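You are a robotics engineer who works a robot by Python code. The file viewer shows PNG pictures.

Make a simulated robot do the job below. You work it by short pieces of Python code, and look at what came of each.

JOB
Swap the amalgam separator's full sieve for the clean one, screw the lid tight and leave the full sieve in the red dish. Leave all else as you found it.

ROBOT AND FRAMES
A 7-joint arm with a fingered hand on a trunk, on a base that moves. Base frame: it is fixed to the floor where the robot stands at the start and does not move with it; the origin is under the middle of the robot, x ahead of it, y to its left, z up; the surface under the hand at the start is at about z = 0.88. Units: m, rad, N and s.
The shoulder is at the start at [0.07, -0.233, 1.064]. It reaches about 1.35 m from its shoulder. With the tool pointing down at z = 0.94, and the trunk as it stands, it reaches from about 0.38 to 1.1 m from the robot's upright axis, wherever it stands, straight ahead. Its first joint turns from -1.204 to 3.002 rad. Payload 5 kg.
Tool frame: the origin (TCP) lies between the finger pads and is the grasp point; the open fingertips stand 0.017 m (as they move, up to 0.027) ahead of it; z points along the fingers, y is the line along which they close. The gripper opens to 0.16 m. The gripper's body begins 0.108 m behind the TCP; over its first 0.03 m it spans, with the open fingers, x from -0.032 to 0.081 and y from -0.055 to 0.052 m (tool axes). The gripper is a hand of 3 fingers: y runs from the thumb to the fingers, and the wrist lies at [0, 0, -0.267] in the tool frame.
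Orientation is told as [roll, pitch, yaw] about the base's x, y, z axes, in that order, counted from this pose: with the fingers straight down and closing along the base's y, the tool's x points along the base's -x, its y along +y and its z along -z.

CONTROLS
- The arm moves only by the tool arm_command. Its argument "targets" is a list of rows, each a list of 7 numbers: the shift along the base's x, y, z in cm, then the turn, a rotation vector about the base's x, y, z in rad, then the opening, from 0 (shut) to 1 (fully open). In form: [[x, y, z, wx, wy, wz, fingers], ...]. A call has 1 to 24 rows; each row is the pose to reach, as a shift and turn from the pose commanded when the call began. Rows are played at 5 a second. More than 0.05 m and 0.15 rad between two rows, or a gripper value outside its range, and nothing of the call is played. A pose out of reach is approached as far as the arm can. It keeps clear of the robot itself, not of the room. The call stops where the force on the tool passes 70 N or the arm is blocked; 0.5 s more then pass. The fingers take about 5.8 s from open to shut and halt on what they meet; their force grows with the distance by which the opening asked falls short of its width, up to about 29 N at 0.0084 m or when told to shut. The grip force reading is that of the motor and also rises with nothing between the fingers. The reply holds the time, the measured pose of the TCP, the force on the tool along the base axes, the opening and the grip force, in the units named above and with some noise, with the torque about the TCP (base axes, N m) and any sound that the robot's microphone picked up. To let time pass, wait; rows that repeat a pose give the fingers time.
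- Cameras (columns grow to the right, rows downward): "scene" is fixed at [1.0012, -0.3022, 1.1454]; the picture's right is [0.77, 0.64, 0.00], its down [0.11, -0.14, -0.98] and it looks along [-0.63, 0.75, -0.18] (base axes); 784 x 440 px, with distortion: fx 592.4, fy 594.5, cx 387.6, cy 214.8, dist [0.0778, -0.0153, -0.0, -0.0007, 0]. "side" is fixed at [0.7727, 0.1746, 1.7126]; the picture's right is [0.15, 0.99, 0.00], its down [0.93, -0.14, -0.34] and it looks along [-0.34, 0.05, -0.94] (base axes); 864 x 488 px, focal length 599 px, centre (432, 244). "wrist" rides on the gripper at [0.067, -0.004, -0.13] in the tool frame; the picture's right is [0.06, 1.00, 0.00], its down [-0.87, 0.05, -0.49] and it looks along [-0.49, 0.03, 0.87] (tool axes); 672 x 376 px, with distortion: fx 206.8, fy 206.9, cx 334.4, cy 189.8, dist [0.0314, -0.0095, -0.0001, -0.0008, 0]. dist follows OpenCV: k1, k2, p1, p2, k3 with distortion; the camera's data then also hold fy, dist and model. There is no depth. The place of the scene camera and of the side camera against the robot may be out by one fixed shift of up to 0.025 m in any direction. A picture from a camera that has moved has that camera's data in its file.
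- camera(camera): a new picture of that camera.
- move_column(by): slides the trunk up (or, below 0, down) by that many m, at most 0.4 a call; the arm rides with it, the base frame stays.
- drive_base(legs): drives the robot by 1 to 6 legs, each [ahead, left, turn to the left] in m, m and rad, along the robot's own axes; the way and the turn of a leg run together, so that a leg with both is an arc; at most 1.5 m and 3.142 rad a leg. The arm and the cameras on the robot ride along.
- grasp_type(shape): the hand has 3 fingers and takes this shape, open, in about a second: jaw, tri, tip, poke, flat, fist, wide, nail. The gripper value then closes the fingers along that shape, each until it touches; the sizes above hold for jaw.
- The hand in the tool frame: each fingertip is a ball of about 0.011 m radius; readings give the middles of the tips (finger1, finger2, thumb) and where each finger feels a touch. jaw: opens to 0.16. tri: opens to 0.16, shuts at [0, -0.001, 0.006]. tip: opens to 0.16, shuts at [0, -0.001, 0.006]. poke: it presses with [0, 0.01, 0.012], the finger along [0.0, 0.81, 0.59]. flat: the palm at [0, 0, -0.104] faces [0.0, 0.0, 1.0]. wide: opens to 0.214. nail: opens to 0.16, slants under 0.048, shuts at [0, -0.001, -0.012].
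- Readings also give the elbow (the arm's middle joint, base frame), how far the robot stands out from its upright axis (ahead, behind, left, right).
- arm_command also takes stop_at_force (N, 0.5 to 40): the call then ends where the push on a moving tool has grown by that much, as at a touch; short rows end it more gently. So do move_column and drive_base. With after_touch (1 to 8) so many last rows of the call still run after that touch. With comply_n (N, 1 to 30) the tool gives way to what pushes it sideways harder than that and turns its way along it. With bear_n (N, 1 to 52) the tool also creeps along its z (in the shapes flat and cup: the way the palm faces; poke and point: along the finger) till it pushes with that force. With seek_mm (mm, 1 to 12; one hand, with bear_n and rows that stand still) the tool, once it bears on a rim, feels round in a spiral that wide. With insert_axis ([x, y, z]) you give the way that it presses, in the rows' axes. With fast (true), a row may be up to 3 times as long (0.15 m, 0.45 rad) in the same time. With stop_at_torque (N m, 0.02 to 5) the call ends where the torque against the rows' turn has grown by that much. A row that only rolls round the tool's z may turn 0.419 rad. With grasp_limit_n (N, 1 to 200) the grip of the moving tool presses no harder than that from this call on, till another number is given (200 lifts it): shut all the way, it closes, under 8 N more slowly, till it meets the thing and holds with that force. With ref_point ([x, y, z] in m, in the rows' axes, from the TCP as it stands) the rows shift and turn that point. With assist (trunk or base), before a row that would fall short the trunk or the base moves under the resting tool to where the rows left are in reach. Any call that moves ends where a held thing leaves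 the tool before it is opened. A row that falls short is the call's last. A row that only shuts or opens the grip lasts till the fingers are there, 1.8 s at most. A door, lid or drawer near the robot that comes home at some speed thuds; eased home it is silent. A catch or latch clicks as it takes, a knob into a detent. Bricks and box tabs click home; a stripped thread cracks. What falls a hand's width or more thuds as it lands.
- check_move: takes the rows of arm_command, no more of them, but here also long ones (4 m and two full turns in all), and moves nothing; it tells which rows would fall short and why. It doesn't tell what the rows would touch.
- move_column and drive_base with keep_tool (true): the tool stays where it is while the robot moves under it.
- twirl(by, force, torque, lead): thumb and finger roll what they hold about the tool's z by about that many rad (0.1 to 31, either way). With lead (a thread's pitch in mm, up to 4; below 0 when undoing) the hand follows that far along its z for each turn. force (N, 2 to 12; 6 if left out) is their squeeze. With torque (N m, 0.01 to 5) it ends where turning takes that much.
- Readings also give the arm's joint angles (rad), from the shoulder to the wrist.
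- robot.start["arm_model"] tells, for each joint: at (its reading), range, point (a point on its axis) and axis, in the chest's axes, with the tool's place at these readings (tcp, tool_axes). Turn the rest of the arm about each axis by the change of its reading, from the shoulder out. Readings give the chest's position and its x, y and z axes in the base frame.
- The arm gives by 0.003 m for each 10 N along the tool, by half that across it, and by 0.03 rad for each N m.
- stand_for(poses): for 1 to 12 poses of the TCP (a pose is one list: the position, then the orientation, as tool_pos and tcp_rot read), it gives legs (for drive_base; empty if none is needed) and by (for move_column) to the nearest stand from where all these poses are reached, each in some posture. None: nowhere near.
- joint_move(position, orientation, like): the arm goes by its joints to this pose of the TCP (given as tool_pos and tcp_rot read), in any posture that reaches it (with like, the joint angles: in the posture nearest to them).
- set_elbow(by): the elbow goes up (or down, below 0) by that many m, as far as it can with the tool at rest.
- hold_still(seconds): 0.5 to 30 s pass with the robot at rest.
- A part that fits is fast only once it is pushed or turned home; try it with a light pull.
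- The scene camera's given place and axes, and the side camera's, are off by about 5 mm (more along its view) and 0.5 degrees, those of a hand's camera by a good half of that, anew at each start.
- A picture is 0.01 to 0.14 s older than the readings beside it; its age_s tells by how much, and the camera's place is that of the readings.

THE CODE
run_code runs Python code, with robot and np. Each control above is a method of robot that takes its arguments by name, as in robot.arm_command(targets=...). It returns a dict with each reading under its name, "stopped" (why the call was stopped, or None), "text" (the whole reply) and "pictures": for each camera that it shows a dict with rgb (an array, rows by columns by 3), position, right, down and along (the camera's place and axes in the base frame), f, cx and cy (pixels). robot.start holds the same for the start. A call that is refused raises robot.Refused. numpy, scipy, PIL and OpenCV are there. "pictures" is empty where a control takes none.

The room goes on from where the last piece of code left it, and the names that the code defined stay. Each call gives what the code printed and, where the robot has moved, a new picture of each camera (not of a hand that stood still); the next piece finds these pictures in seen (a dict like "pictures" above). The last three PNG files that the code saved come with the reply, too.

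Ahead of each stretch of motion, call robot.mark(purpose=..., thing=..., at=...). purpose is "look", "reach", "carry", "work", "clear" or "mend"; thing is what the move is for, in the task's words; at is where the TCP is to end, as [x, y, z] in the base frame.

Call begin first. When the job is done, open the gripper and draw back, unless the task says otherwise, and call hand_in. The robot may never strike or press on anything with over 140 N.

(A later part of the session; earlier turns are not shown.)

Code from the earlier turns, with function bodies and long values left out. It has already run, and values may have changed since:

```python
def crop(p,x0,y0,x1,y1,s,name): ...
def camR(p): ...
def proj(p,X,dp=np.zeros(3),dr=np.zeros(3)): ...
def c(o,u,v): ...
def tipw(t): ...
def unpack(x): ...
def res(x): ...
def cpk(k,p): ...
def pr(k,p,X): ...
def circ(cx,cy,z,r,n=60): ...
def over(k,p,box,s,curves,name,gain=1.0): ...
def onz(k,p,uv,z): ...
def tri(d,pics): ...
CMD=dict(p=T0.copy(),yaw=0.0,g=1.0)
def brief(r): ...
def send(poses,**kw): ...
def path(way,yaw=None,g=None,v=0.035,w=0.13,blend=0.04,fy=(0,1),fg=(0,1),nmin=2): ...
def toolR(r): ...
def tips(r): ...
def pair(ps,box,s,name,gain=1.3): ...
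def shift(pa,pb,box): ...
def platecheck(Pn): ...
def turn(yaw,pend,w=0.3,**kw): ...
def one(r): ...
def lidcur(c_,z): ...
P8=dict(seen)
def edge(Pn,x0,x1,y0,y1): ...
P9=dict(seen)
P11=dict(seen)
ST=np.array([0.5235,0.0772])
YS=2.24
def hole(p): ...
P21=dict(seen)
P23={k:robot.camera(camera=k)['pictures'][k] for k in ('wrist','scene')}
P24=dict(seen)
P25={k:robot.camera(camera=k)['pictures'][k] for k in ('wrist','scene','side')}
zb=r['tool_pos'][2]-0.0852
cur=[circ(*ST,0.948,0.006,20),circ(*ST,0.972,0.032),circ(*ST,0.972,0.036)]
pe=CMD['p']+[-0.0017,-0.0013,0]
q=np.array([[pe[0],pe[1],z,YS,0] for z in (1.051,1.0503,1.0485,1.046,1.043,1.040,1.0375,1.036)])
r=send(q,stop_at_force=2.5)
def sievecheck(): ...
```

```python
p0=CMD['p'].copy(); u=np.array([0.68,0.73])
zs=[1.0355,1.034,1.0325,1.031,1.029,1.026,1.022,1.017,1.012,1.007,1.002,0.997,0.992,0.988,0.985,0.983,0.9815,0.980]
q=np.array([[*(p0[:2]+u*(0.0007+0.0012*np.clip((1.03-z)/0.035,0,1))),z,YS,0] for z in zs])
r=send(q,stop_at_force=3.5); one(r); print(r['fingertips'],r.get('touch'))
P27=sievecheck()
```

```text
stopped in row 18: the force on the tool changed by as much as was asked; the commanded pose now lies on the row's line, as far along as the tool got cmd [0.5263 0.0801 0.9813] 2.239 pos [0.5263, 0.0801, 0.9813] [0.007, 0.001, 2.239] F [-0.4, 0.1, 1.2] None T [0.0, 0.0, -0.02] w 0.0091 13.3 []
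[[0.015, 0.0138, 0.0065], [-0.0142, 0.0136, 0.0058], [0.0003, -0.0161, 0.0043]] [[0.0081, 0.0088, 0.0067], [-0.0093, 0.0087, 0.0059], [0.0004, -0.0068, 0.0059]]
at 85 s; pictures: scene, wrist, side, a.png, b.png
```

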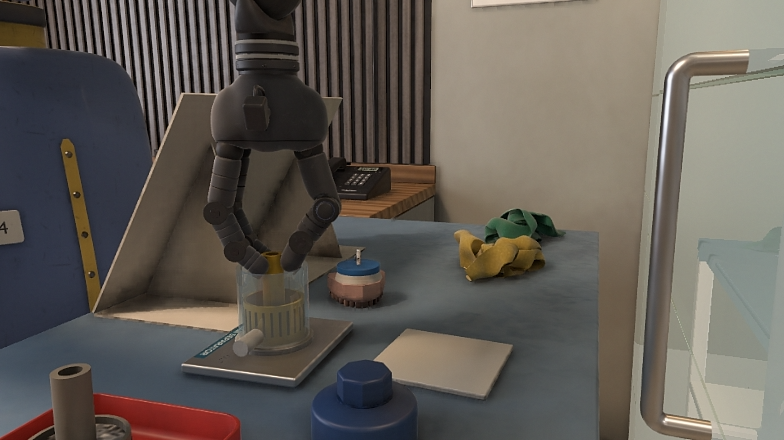

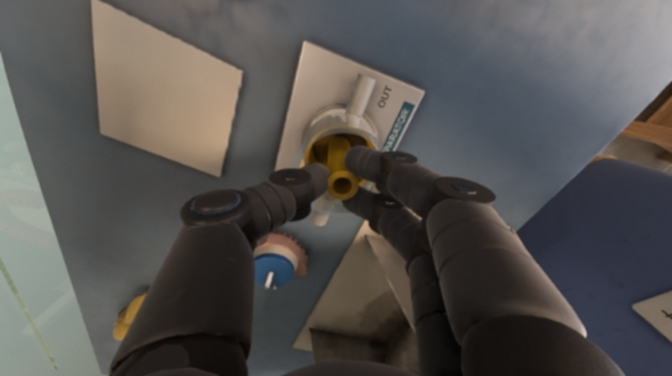

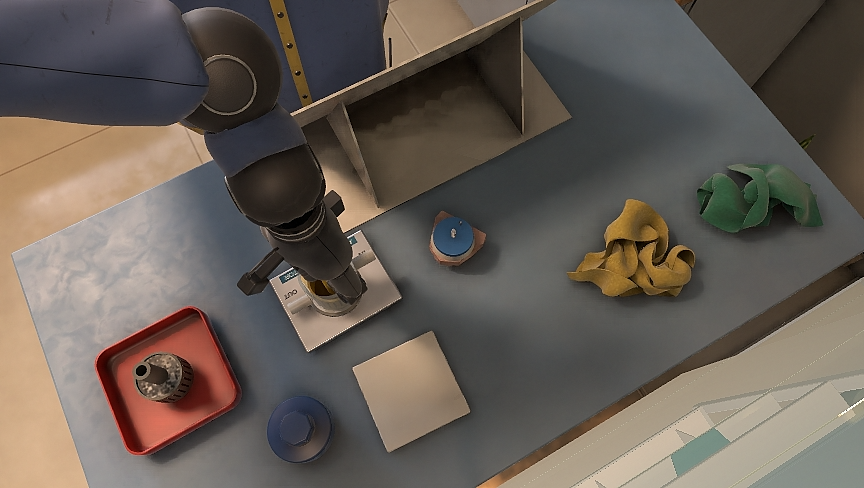

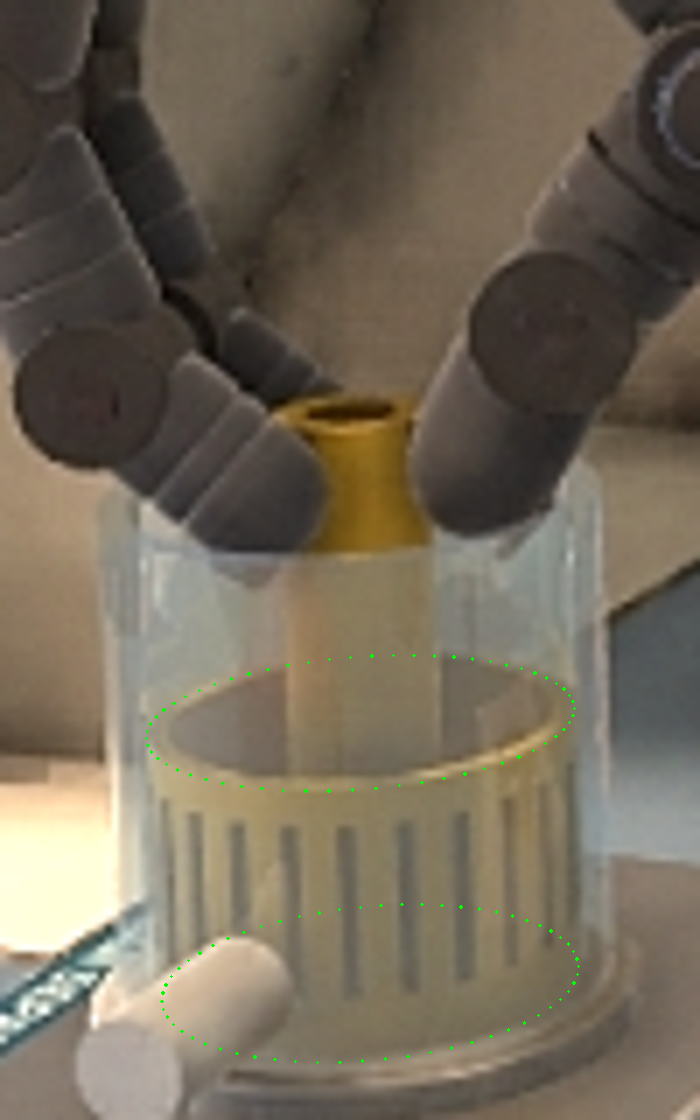

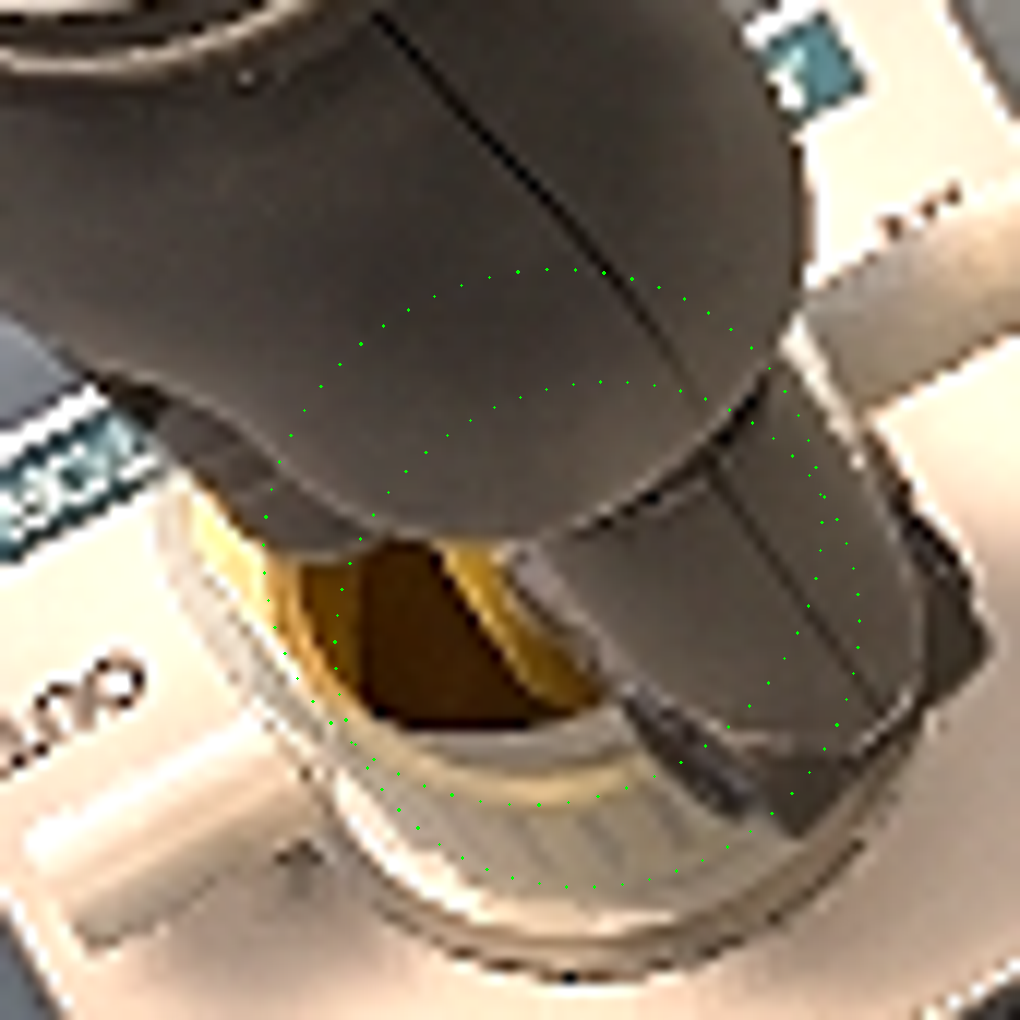

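```python
pair([P11['scene'],P27['scene']],(225,235,320,360),7,'a.png',1.6)
LT=np.array([0.7055,0.0150])
over('side',P27['side'],(255,385,345,475),10,lidcur(LT,-0.0795),'b.png',1.5)
over('scene',P27['scene'],(300,345,430,440),8,lidcur(LT,-0.0795),'c.png',1.5)
for Y in (4.7,4.8,4.9):
    d1=(np.array([*LT,1.02])-CMD['p'])*100; d2=(np.array([*LT,0.902])-CMD['p'])*100
    print(Y,robot.check_move(targets=[[0,0,4,0,0,0,0.2],[*d1,0,0,Y-YS,0.6],[*d2,0,0,Y-YS,0.6],[*d1,0,0,Y-YS,0.6],[0,0,4,0,0,Y-YS,0.6],[0,0,0.5,0,0,Y-YS,0.6]])['text'])
```

```text
4.7 every row is in reach
fingertips at the last pose, as now bent (base frame): [[0.54, 0.094, 0.98], [0.54, 0.064, 0.98], [0.51, 0.079, 0.981]]
4.8 would fall short: row 2, 3, 4 (row 2: joint 3, 7 at its end (1 is at the shoulder); short by 0.003 m and 0.035 rad; another posture of the arm reaches the last pose; with assist the robot looks for a place from which the rows are in reach)
fingertips at the last pose, as now bent (base frame): [[0.538, 0.096, 0.98], [0.541, 0.066, 0.98], [0.51, 0.078, 0.981]]
4.9 would fall short: row 2, 3, 4, 5 (row 2: joint 3, 7 at its end (1 is at the shoulder); short by 0.009 m and 0.122 rad; another posture of the arm reaches the last pose; with assist the robot looks for a place from which the rows are in reach)
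fingertips at the last pose, as now bent (base frame): [[0.537, 0.097, 0.98], [0.542, 0.067, 0.98], [0.51, 0.076, 0.981]]
at 85 s; pictures: scene, wrist, side, a.png, b.png, c.png
```

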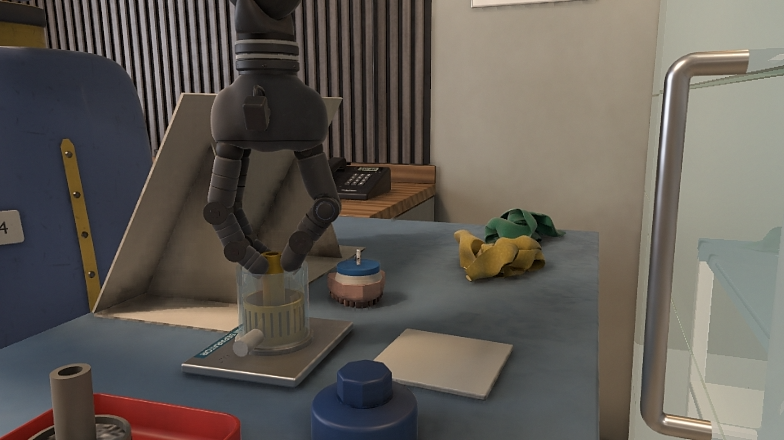

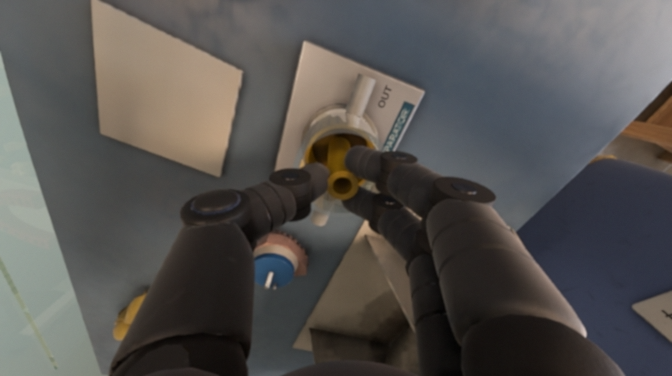

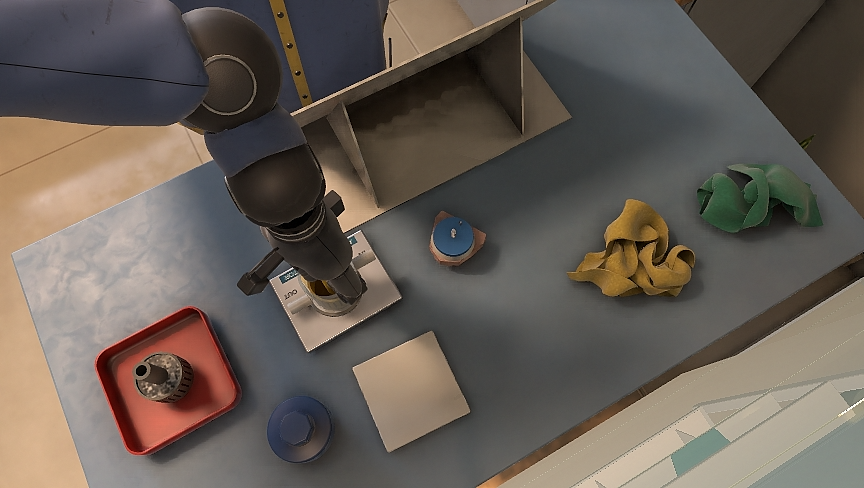

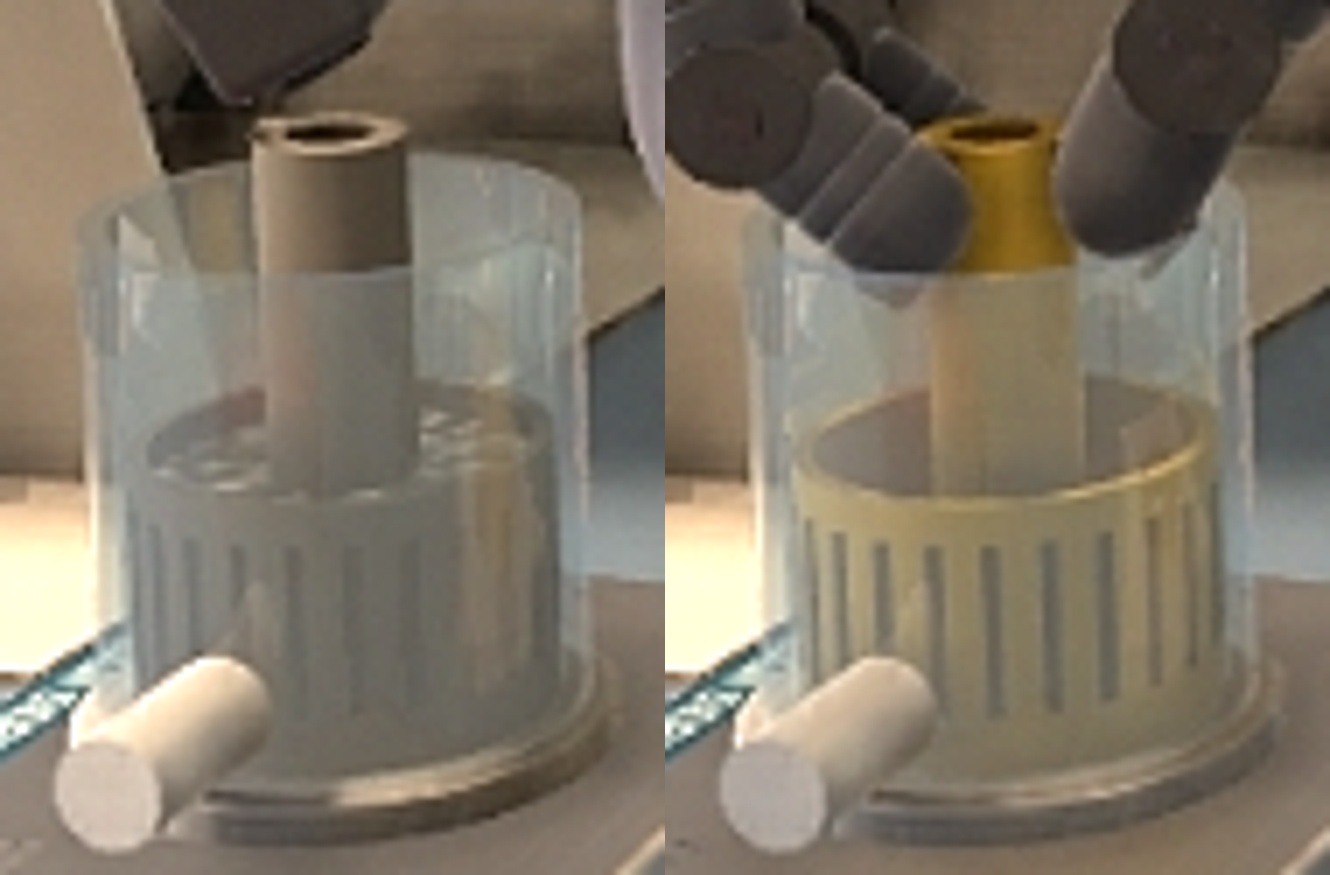

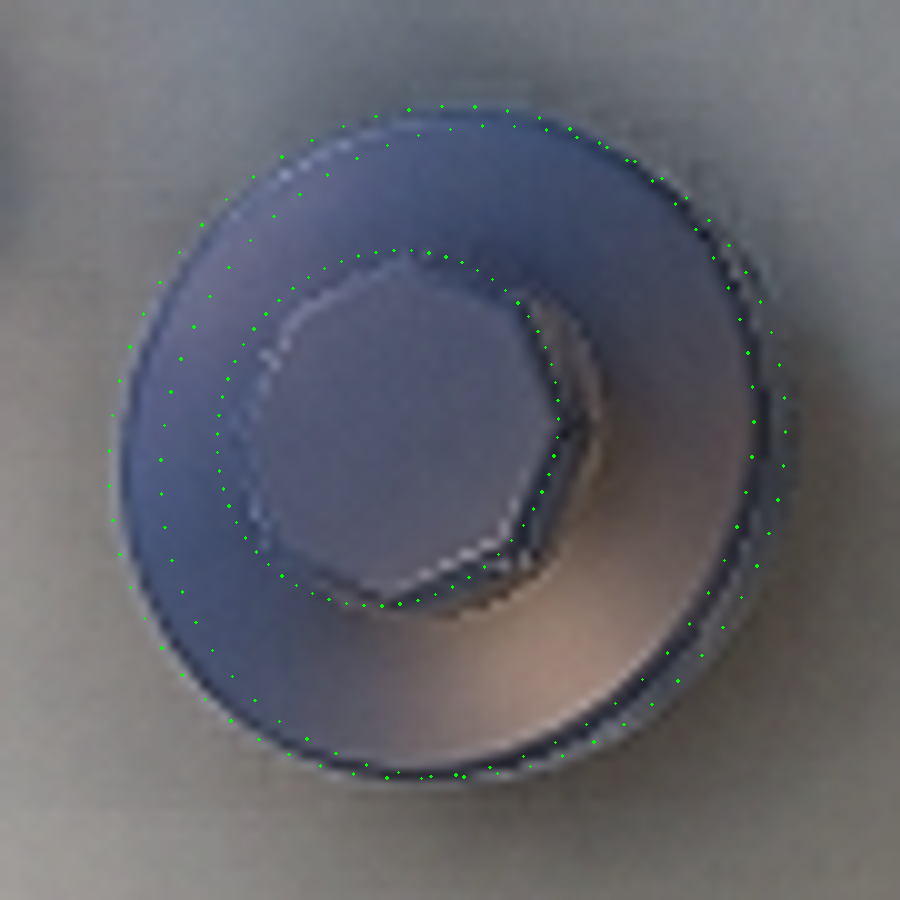

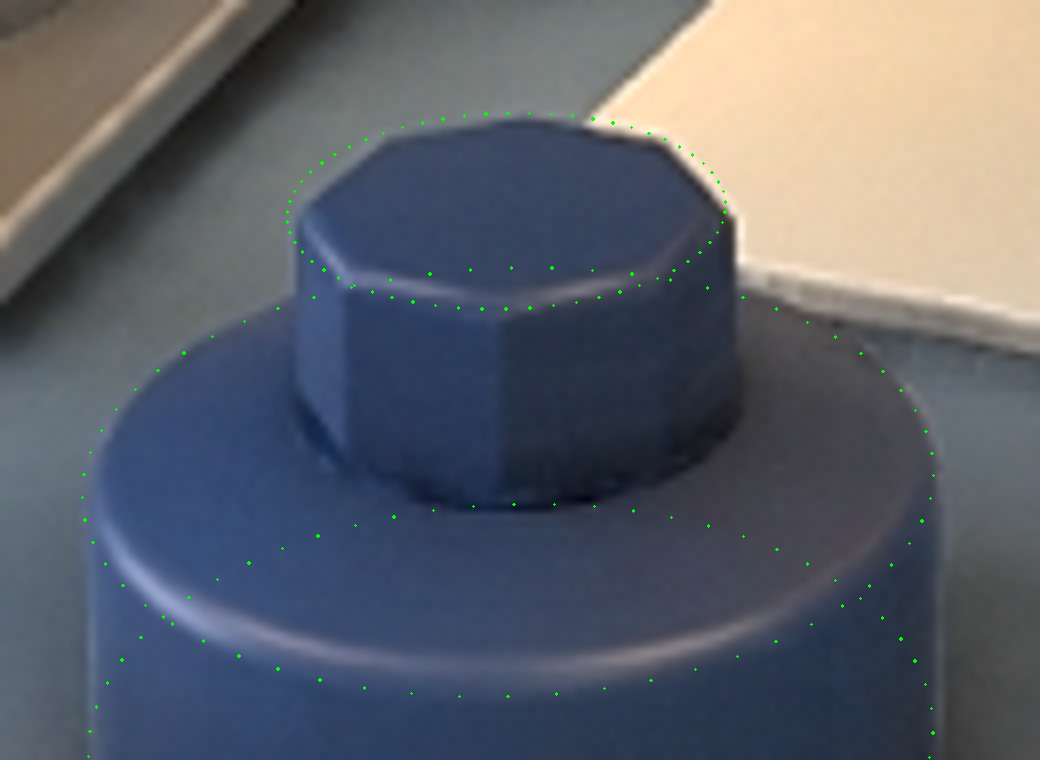

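```python
LT=np.array([0.7058,0.0160]); YL=4.65
p0=CMD['p'].copy()
robot.mark(purpose='clear',thing='clean sieve',at=[*map(float,p0[:2]),1.005])
q=np.array([[*p0[:2],p0[2]+dz,CMD['yaw'],g] for dz,g in [(0,0.115),(0.002,0.115),(0.005,0.135),(0.010,0.16),(0.017,0.19),(0.025,0.22)]])
r=send(q,grasp_limit_n=200); one(r)
if not r['stopped']:
    robot.mark(purpose='reach',thing='lid',at=[*map(float,LT),0.902])
    q=path([[*p0[:2],1.03],[*LT,1.02],[*LT,0.906]],yaw=YL,g=0.61,blend=0.06,v=0.025,w=0.145,fy=(0,0.85),fg=(0,0.55)); print(len(q))
    r=send(q); one(r)
P28={k:robot.camera(camera=k)['pictures'][k] for k in ('wrist','scene','side')}; r28=r
pair([P11['wrist'],P28['wrist']],(260,100,420,260),5,'a.png',1.8)
pair([P11['scene'],P28['scene']],(225,235,320,360),7,'b.png',1.6)
```

```text
None cmd [0.5263 0.0801 1.0063] 2.239 pos [0.5267, 0.0797, 1.0056] [0.005, 0.001, 2.241] F [-0.4, -0.1, 0.0] None T [0.0, 0.02, 0.02] w 0.0356 0.1 []
20
None cmd [0.7058 0.016  0.906 ] 4.65 pos [0.7034, 0.0134, 0.9044] [0.0, 0.003, -1.629] F [-0.2, 0.5, 0.4] None T [-0.03, -0.01, 0.0] w 0.0965 0.0 []
at 92 s; pictures: scene, wrist, side, a.png, b.png
```

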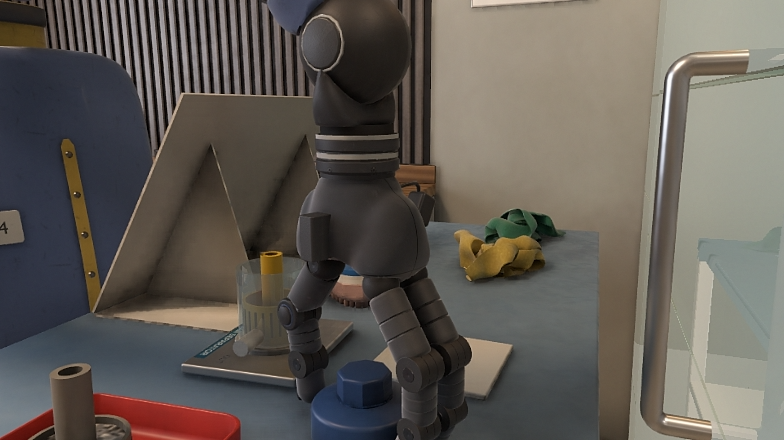

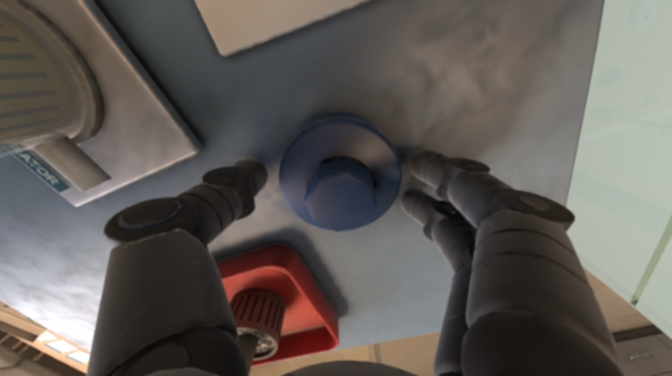

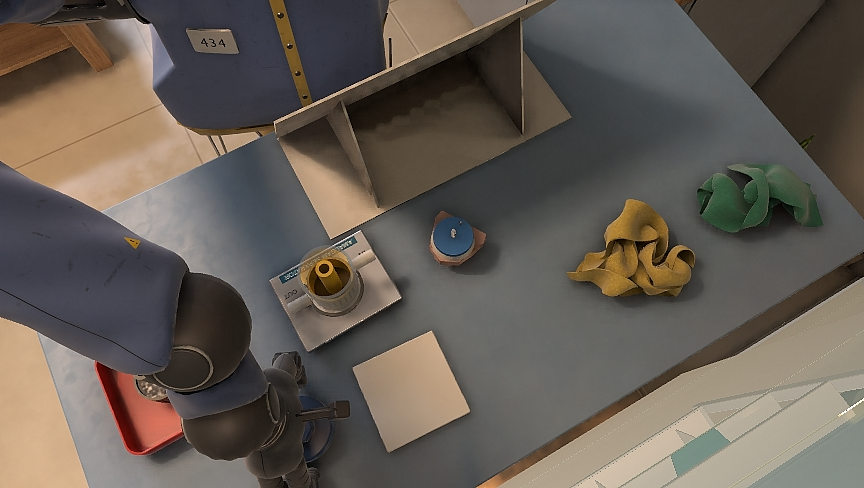

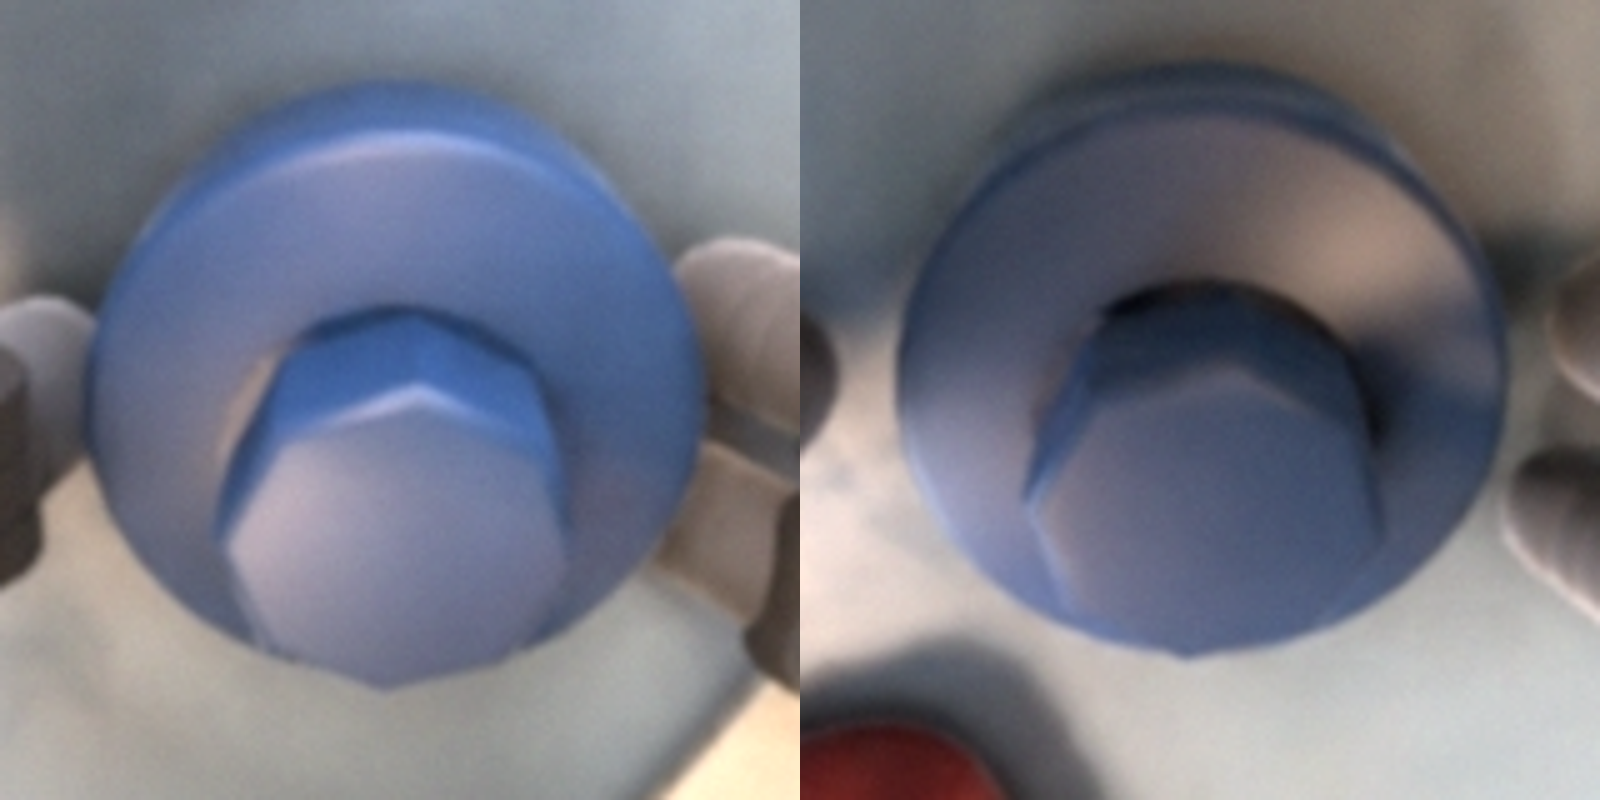

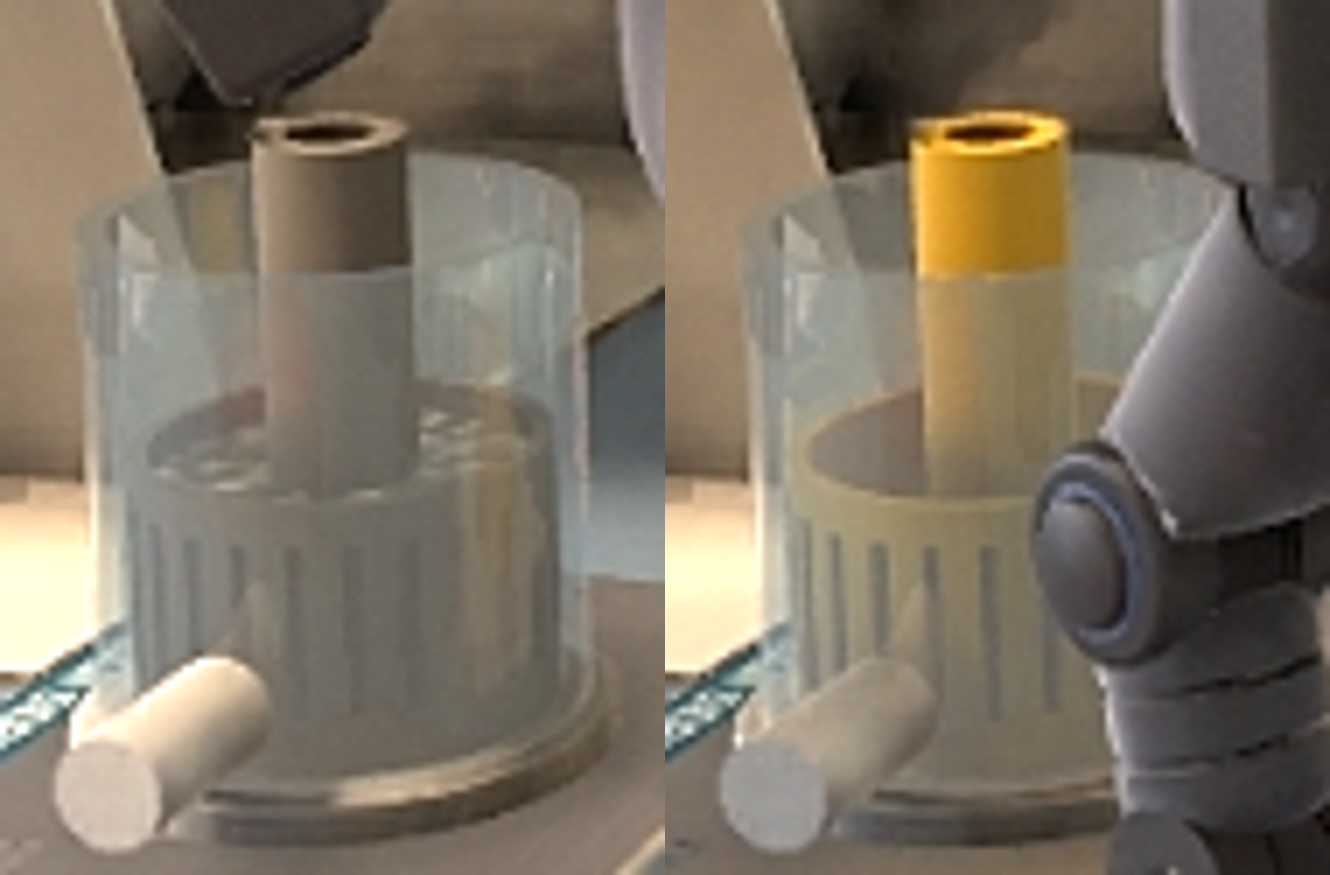

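```python
CMD['p']=np.array(r['tool_pos'])
pe=CMD['p']+[0.0011,0.0021,-0.0028]
r=send(np.array([[*pe,YL,0.58],[*pe,YL,0.56],[*pe,YL,0.34]])); one(r); print(r['fingertips'],r.get('touch')); r29=r
P29={k:robot.camera(camera=k)['pictures'][k] for k in ('wrist',)}
if r['grip_force']>20 and not r['stopped']:
    robot.mark(purpose='carry',thing='lid',at=[*map(float,ST),0.9875])
    p0=CMD['p'].copy(); tgt=ST+[0.0,0.0]
    q1=np.array([[*p0[:2],p0[2]+0.006,YL,0.34]]); CMD['p']=q1[-1,:3].copy()
    q2=path([[*p0[:2],1.035],[*tgt,1.035],[*tgt,1.012]],blend=0.07,v=0.026)
    CMD['p']=p0
    q=np.vstack([q1,q2,[*tgt,1.005,YL,0.34],[*tgt,1.001,YL,0.34],[*tgt,0.999,YL,0.34]]); print(len(q))
    r=send(q); one(r)
def lidcheck():
    Pn={k:robot.camera(camera=k)['pictures'][k] for k in ('wrist','scene','side')}
    cur=lidcur(ST,r['tool_pos'][2]-0.9808)
    over('scene',Pn['scene'],(215,190,325,295),9,cur,'a.png',1.8)
    over('side',Pn['side'],(275,220,370,320),11,cur,'b.png',1.8)
    pair([P9['wrist'],Pn['wrist']],(260,90,420,250),5,'c.png',1.6)
    return Pn
P30=lidcheck()
```

```text
None cmd [0.7045 0.0155 0.9016] 4.65 pos [0.7058, 0.0166, 0.9017] [0.0, 0.003, -1.629] F [0.3, 0.2, -1.2] [-0.03, 0.14, -0.12] T [-0.03, 0.02, -0.03] w 0.0717 29.1 []
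[[0.0148, 0.0469, 0.0056], [-0.0151, 0.0478, 0.0051], [0.0, -0.0464, 0.0048]] [[0.0141, 0.039, 0.0062], [-0.0139, 0.04, 0.0057], [-0.001, -0.0391, 0.0054]]
19
None cmd [0.5235 0.0772 0.999 ] 4.65 pos [0.5263, 0.0795, 1.0004] [0.0, 0.003, -1.629] F [-0.7, -0.2, -0.2] None T [-0.01, -0.02, -0.02] w 0.0717 29.1 []
at 97 s; pictures: scene, wrist, side, a.png, b.png, c.png
```

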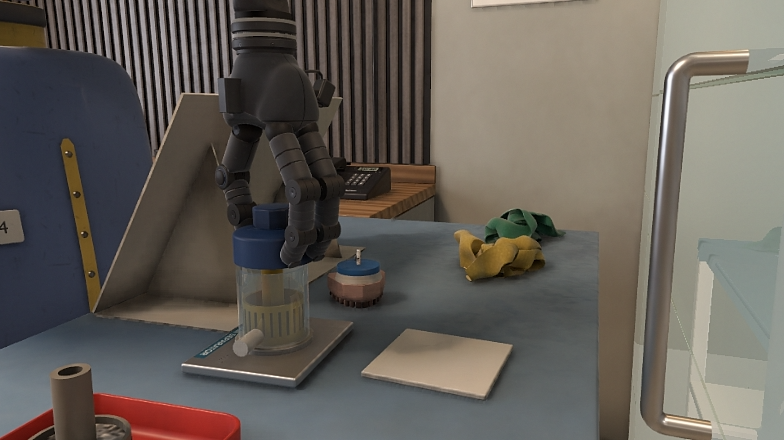

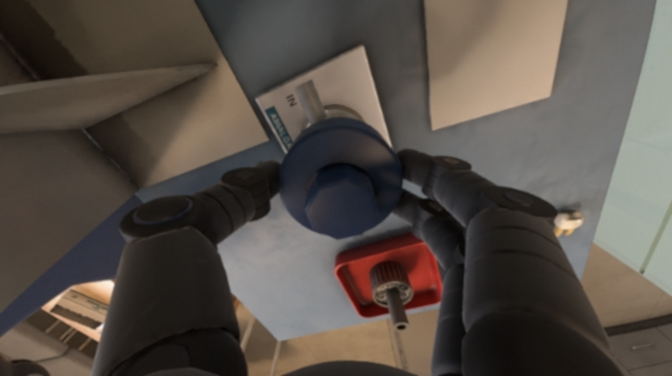

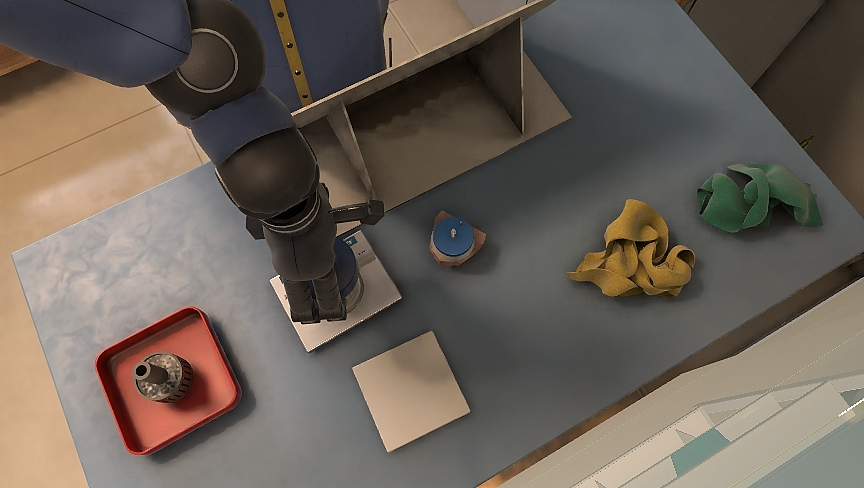

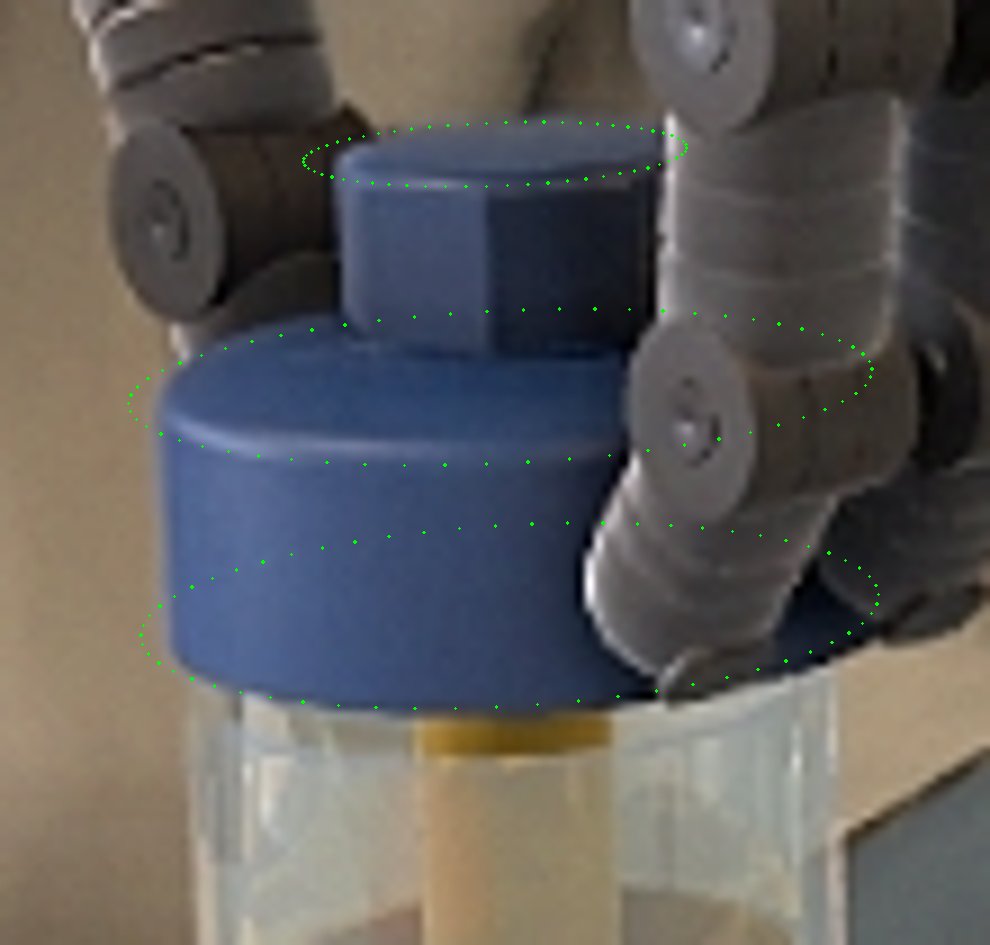

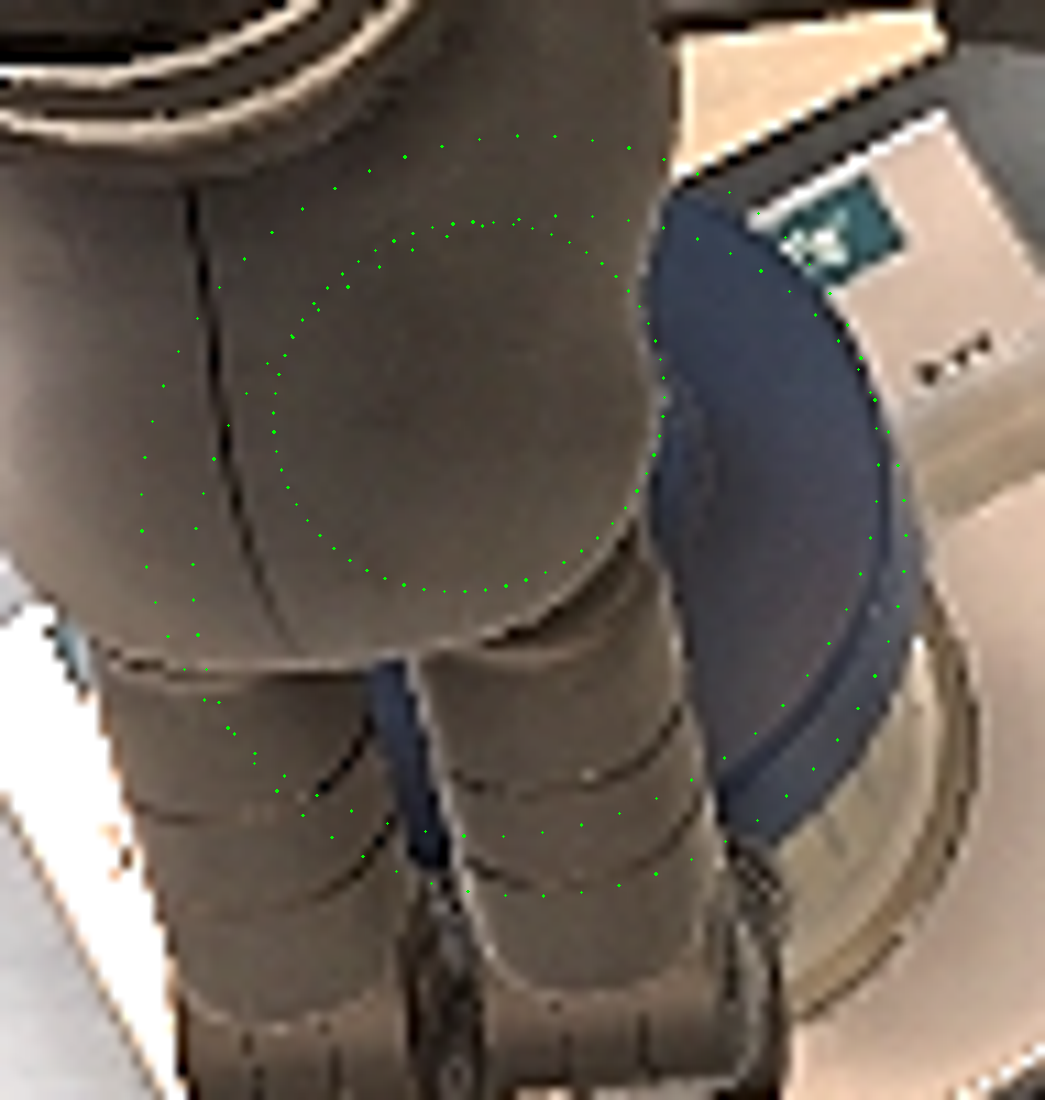

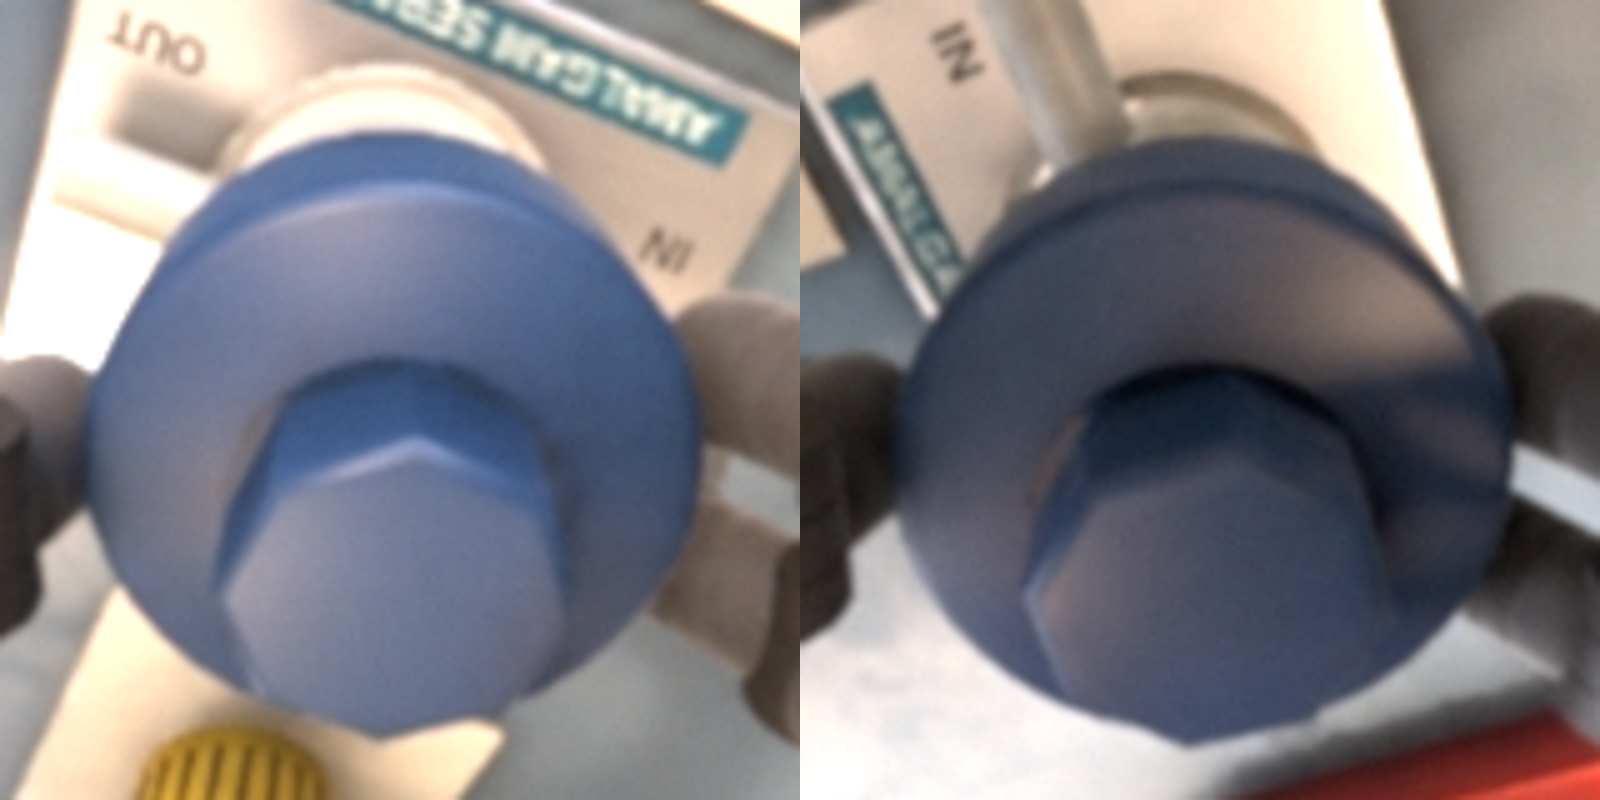

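```python
CMD['p']=np.array(r['tool_pos'])
pe=CMD['p']+[-0.0033,-0.0013,0]
q=np.array([[pe[0],pe[1],z,YL,0.34] for z in (0.999,0.997,0.995,0.9935,0.992,0.9905,0.989,0.988,0.987,0.986,0.985,0.984)])
r=send(q,stop_at_force=4); one(r)
P31=lidcheck()
print('edge',edge(P31,268,276,270,292),edge(P8,268,276,270,292))
```

```text
stopped in row 10: the force on the tool changed by as much as was asked; the commanded pose now lies on the row's line, as far along as the tool got cmd [0.5224 0.0765 0.987 ] 4.651 pos [0.5224, 0.0765, 0.987] [0.003, 0.001, -1.632] F [-0.2, -3.8, 0.2] None T [0.0, -0.09, -0.02] w 0.0717 29.3 []
edge 282.77671413563786 283.3605035562693
at 100 s; pictures: scene, wrist, side, a.png, b.png, c.png
```

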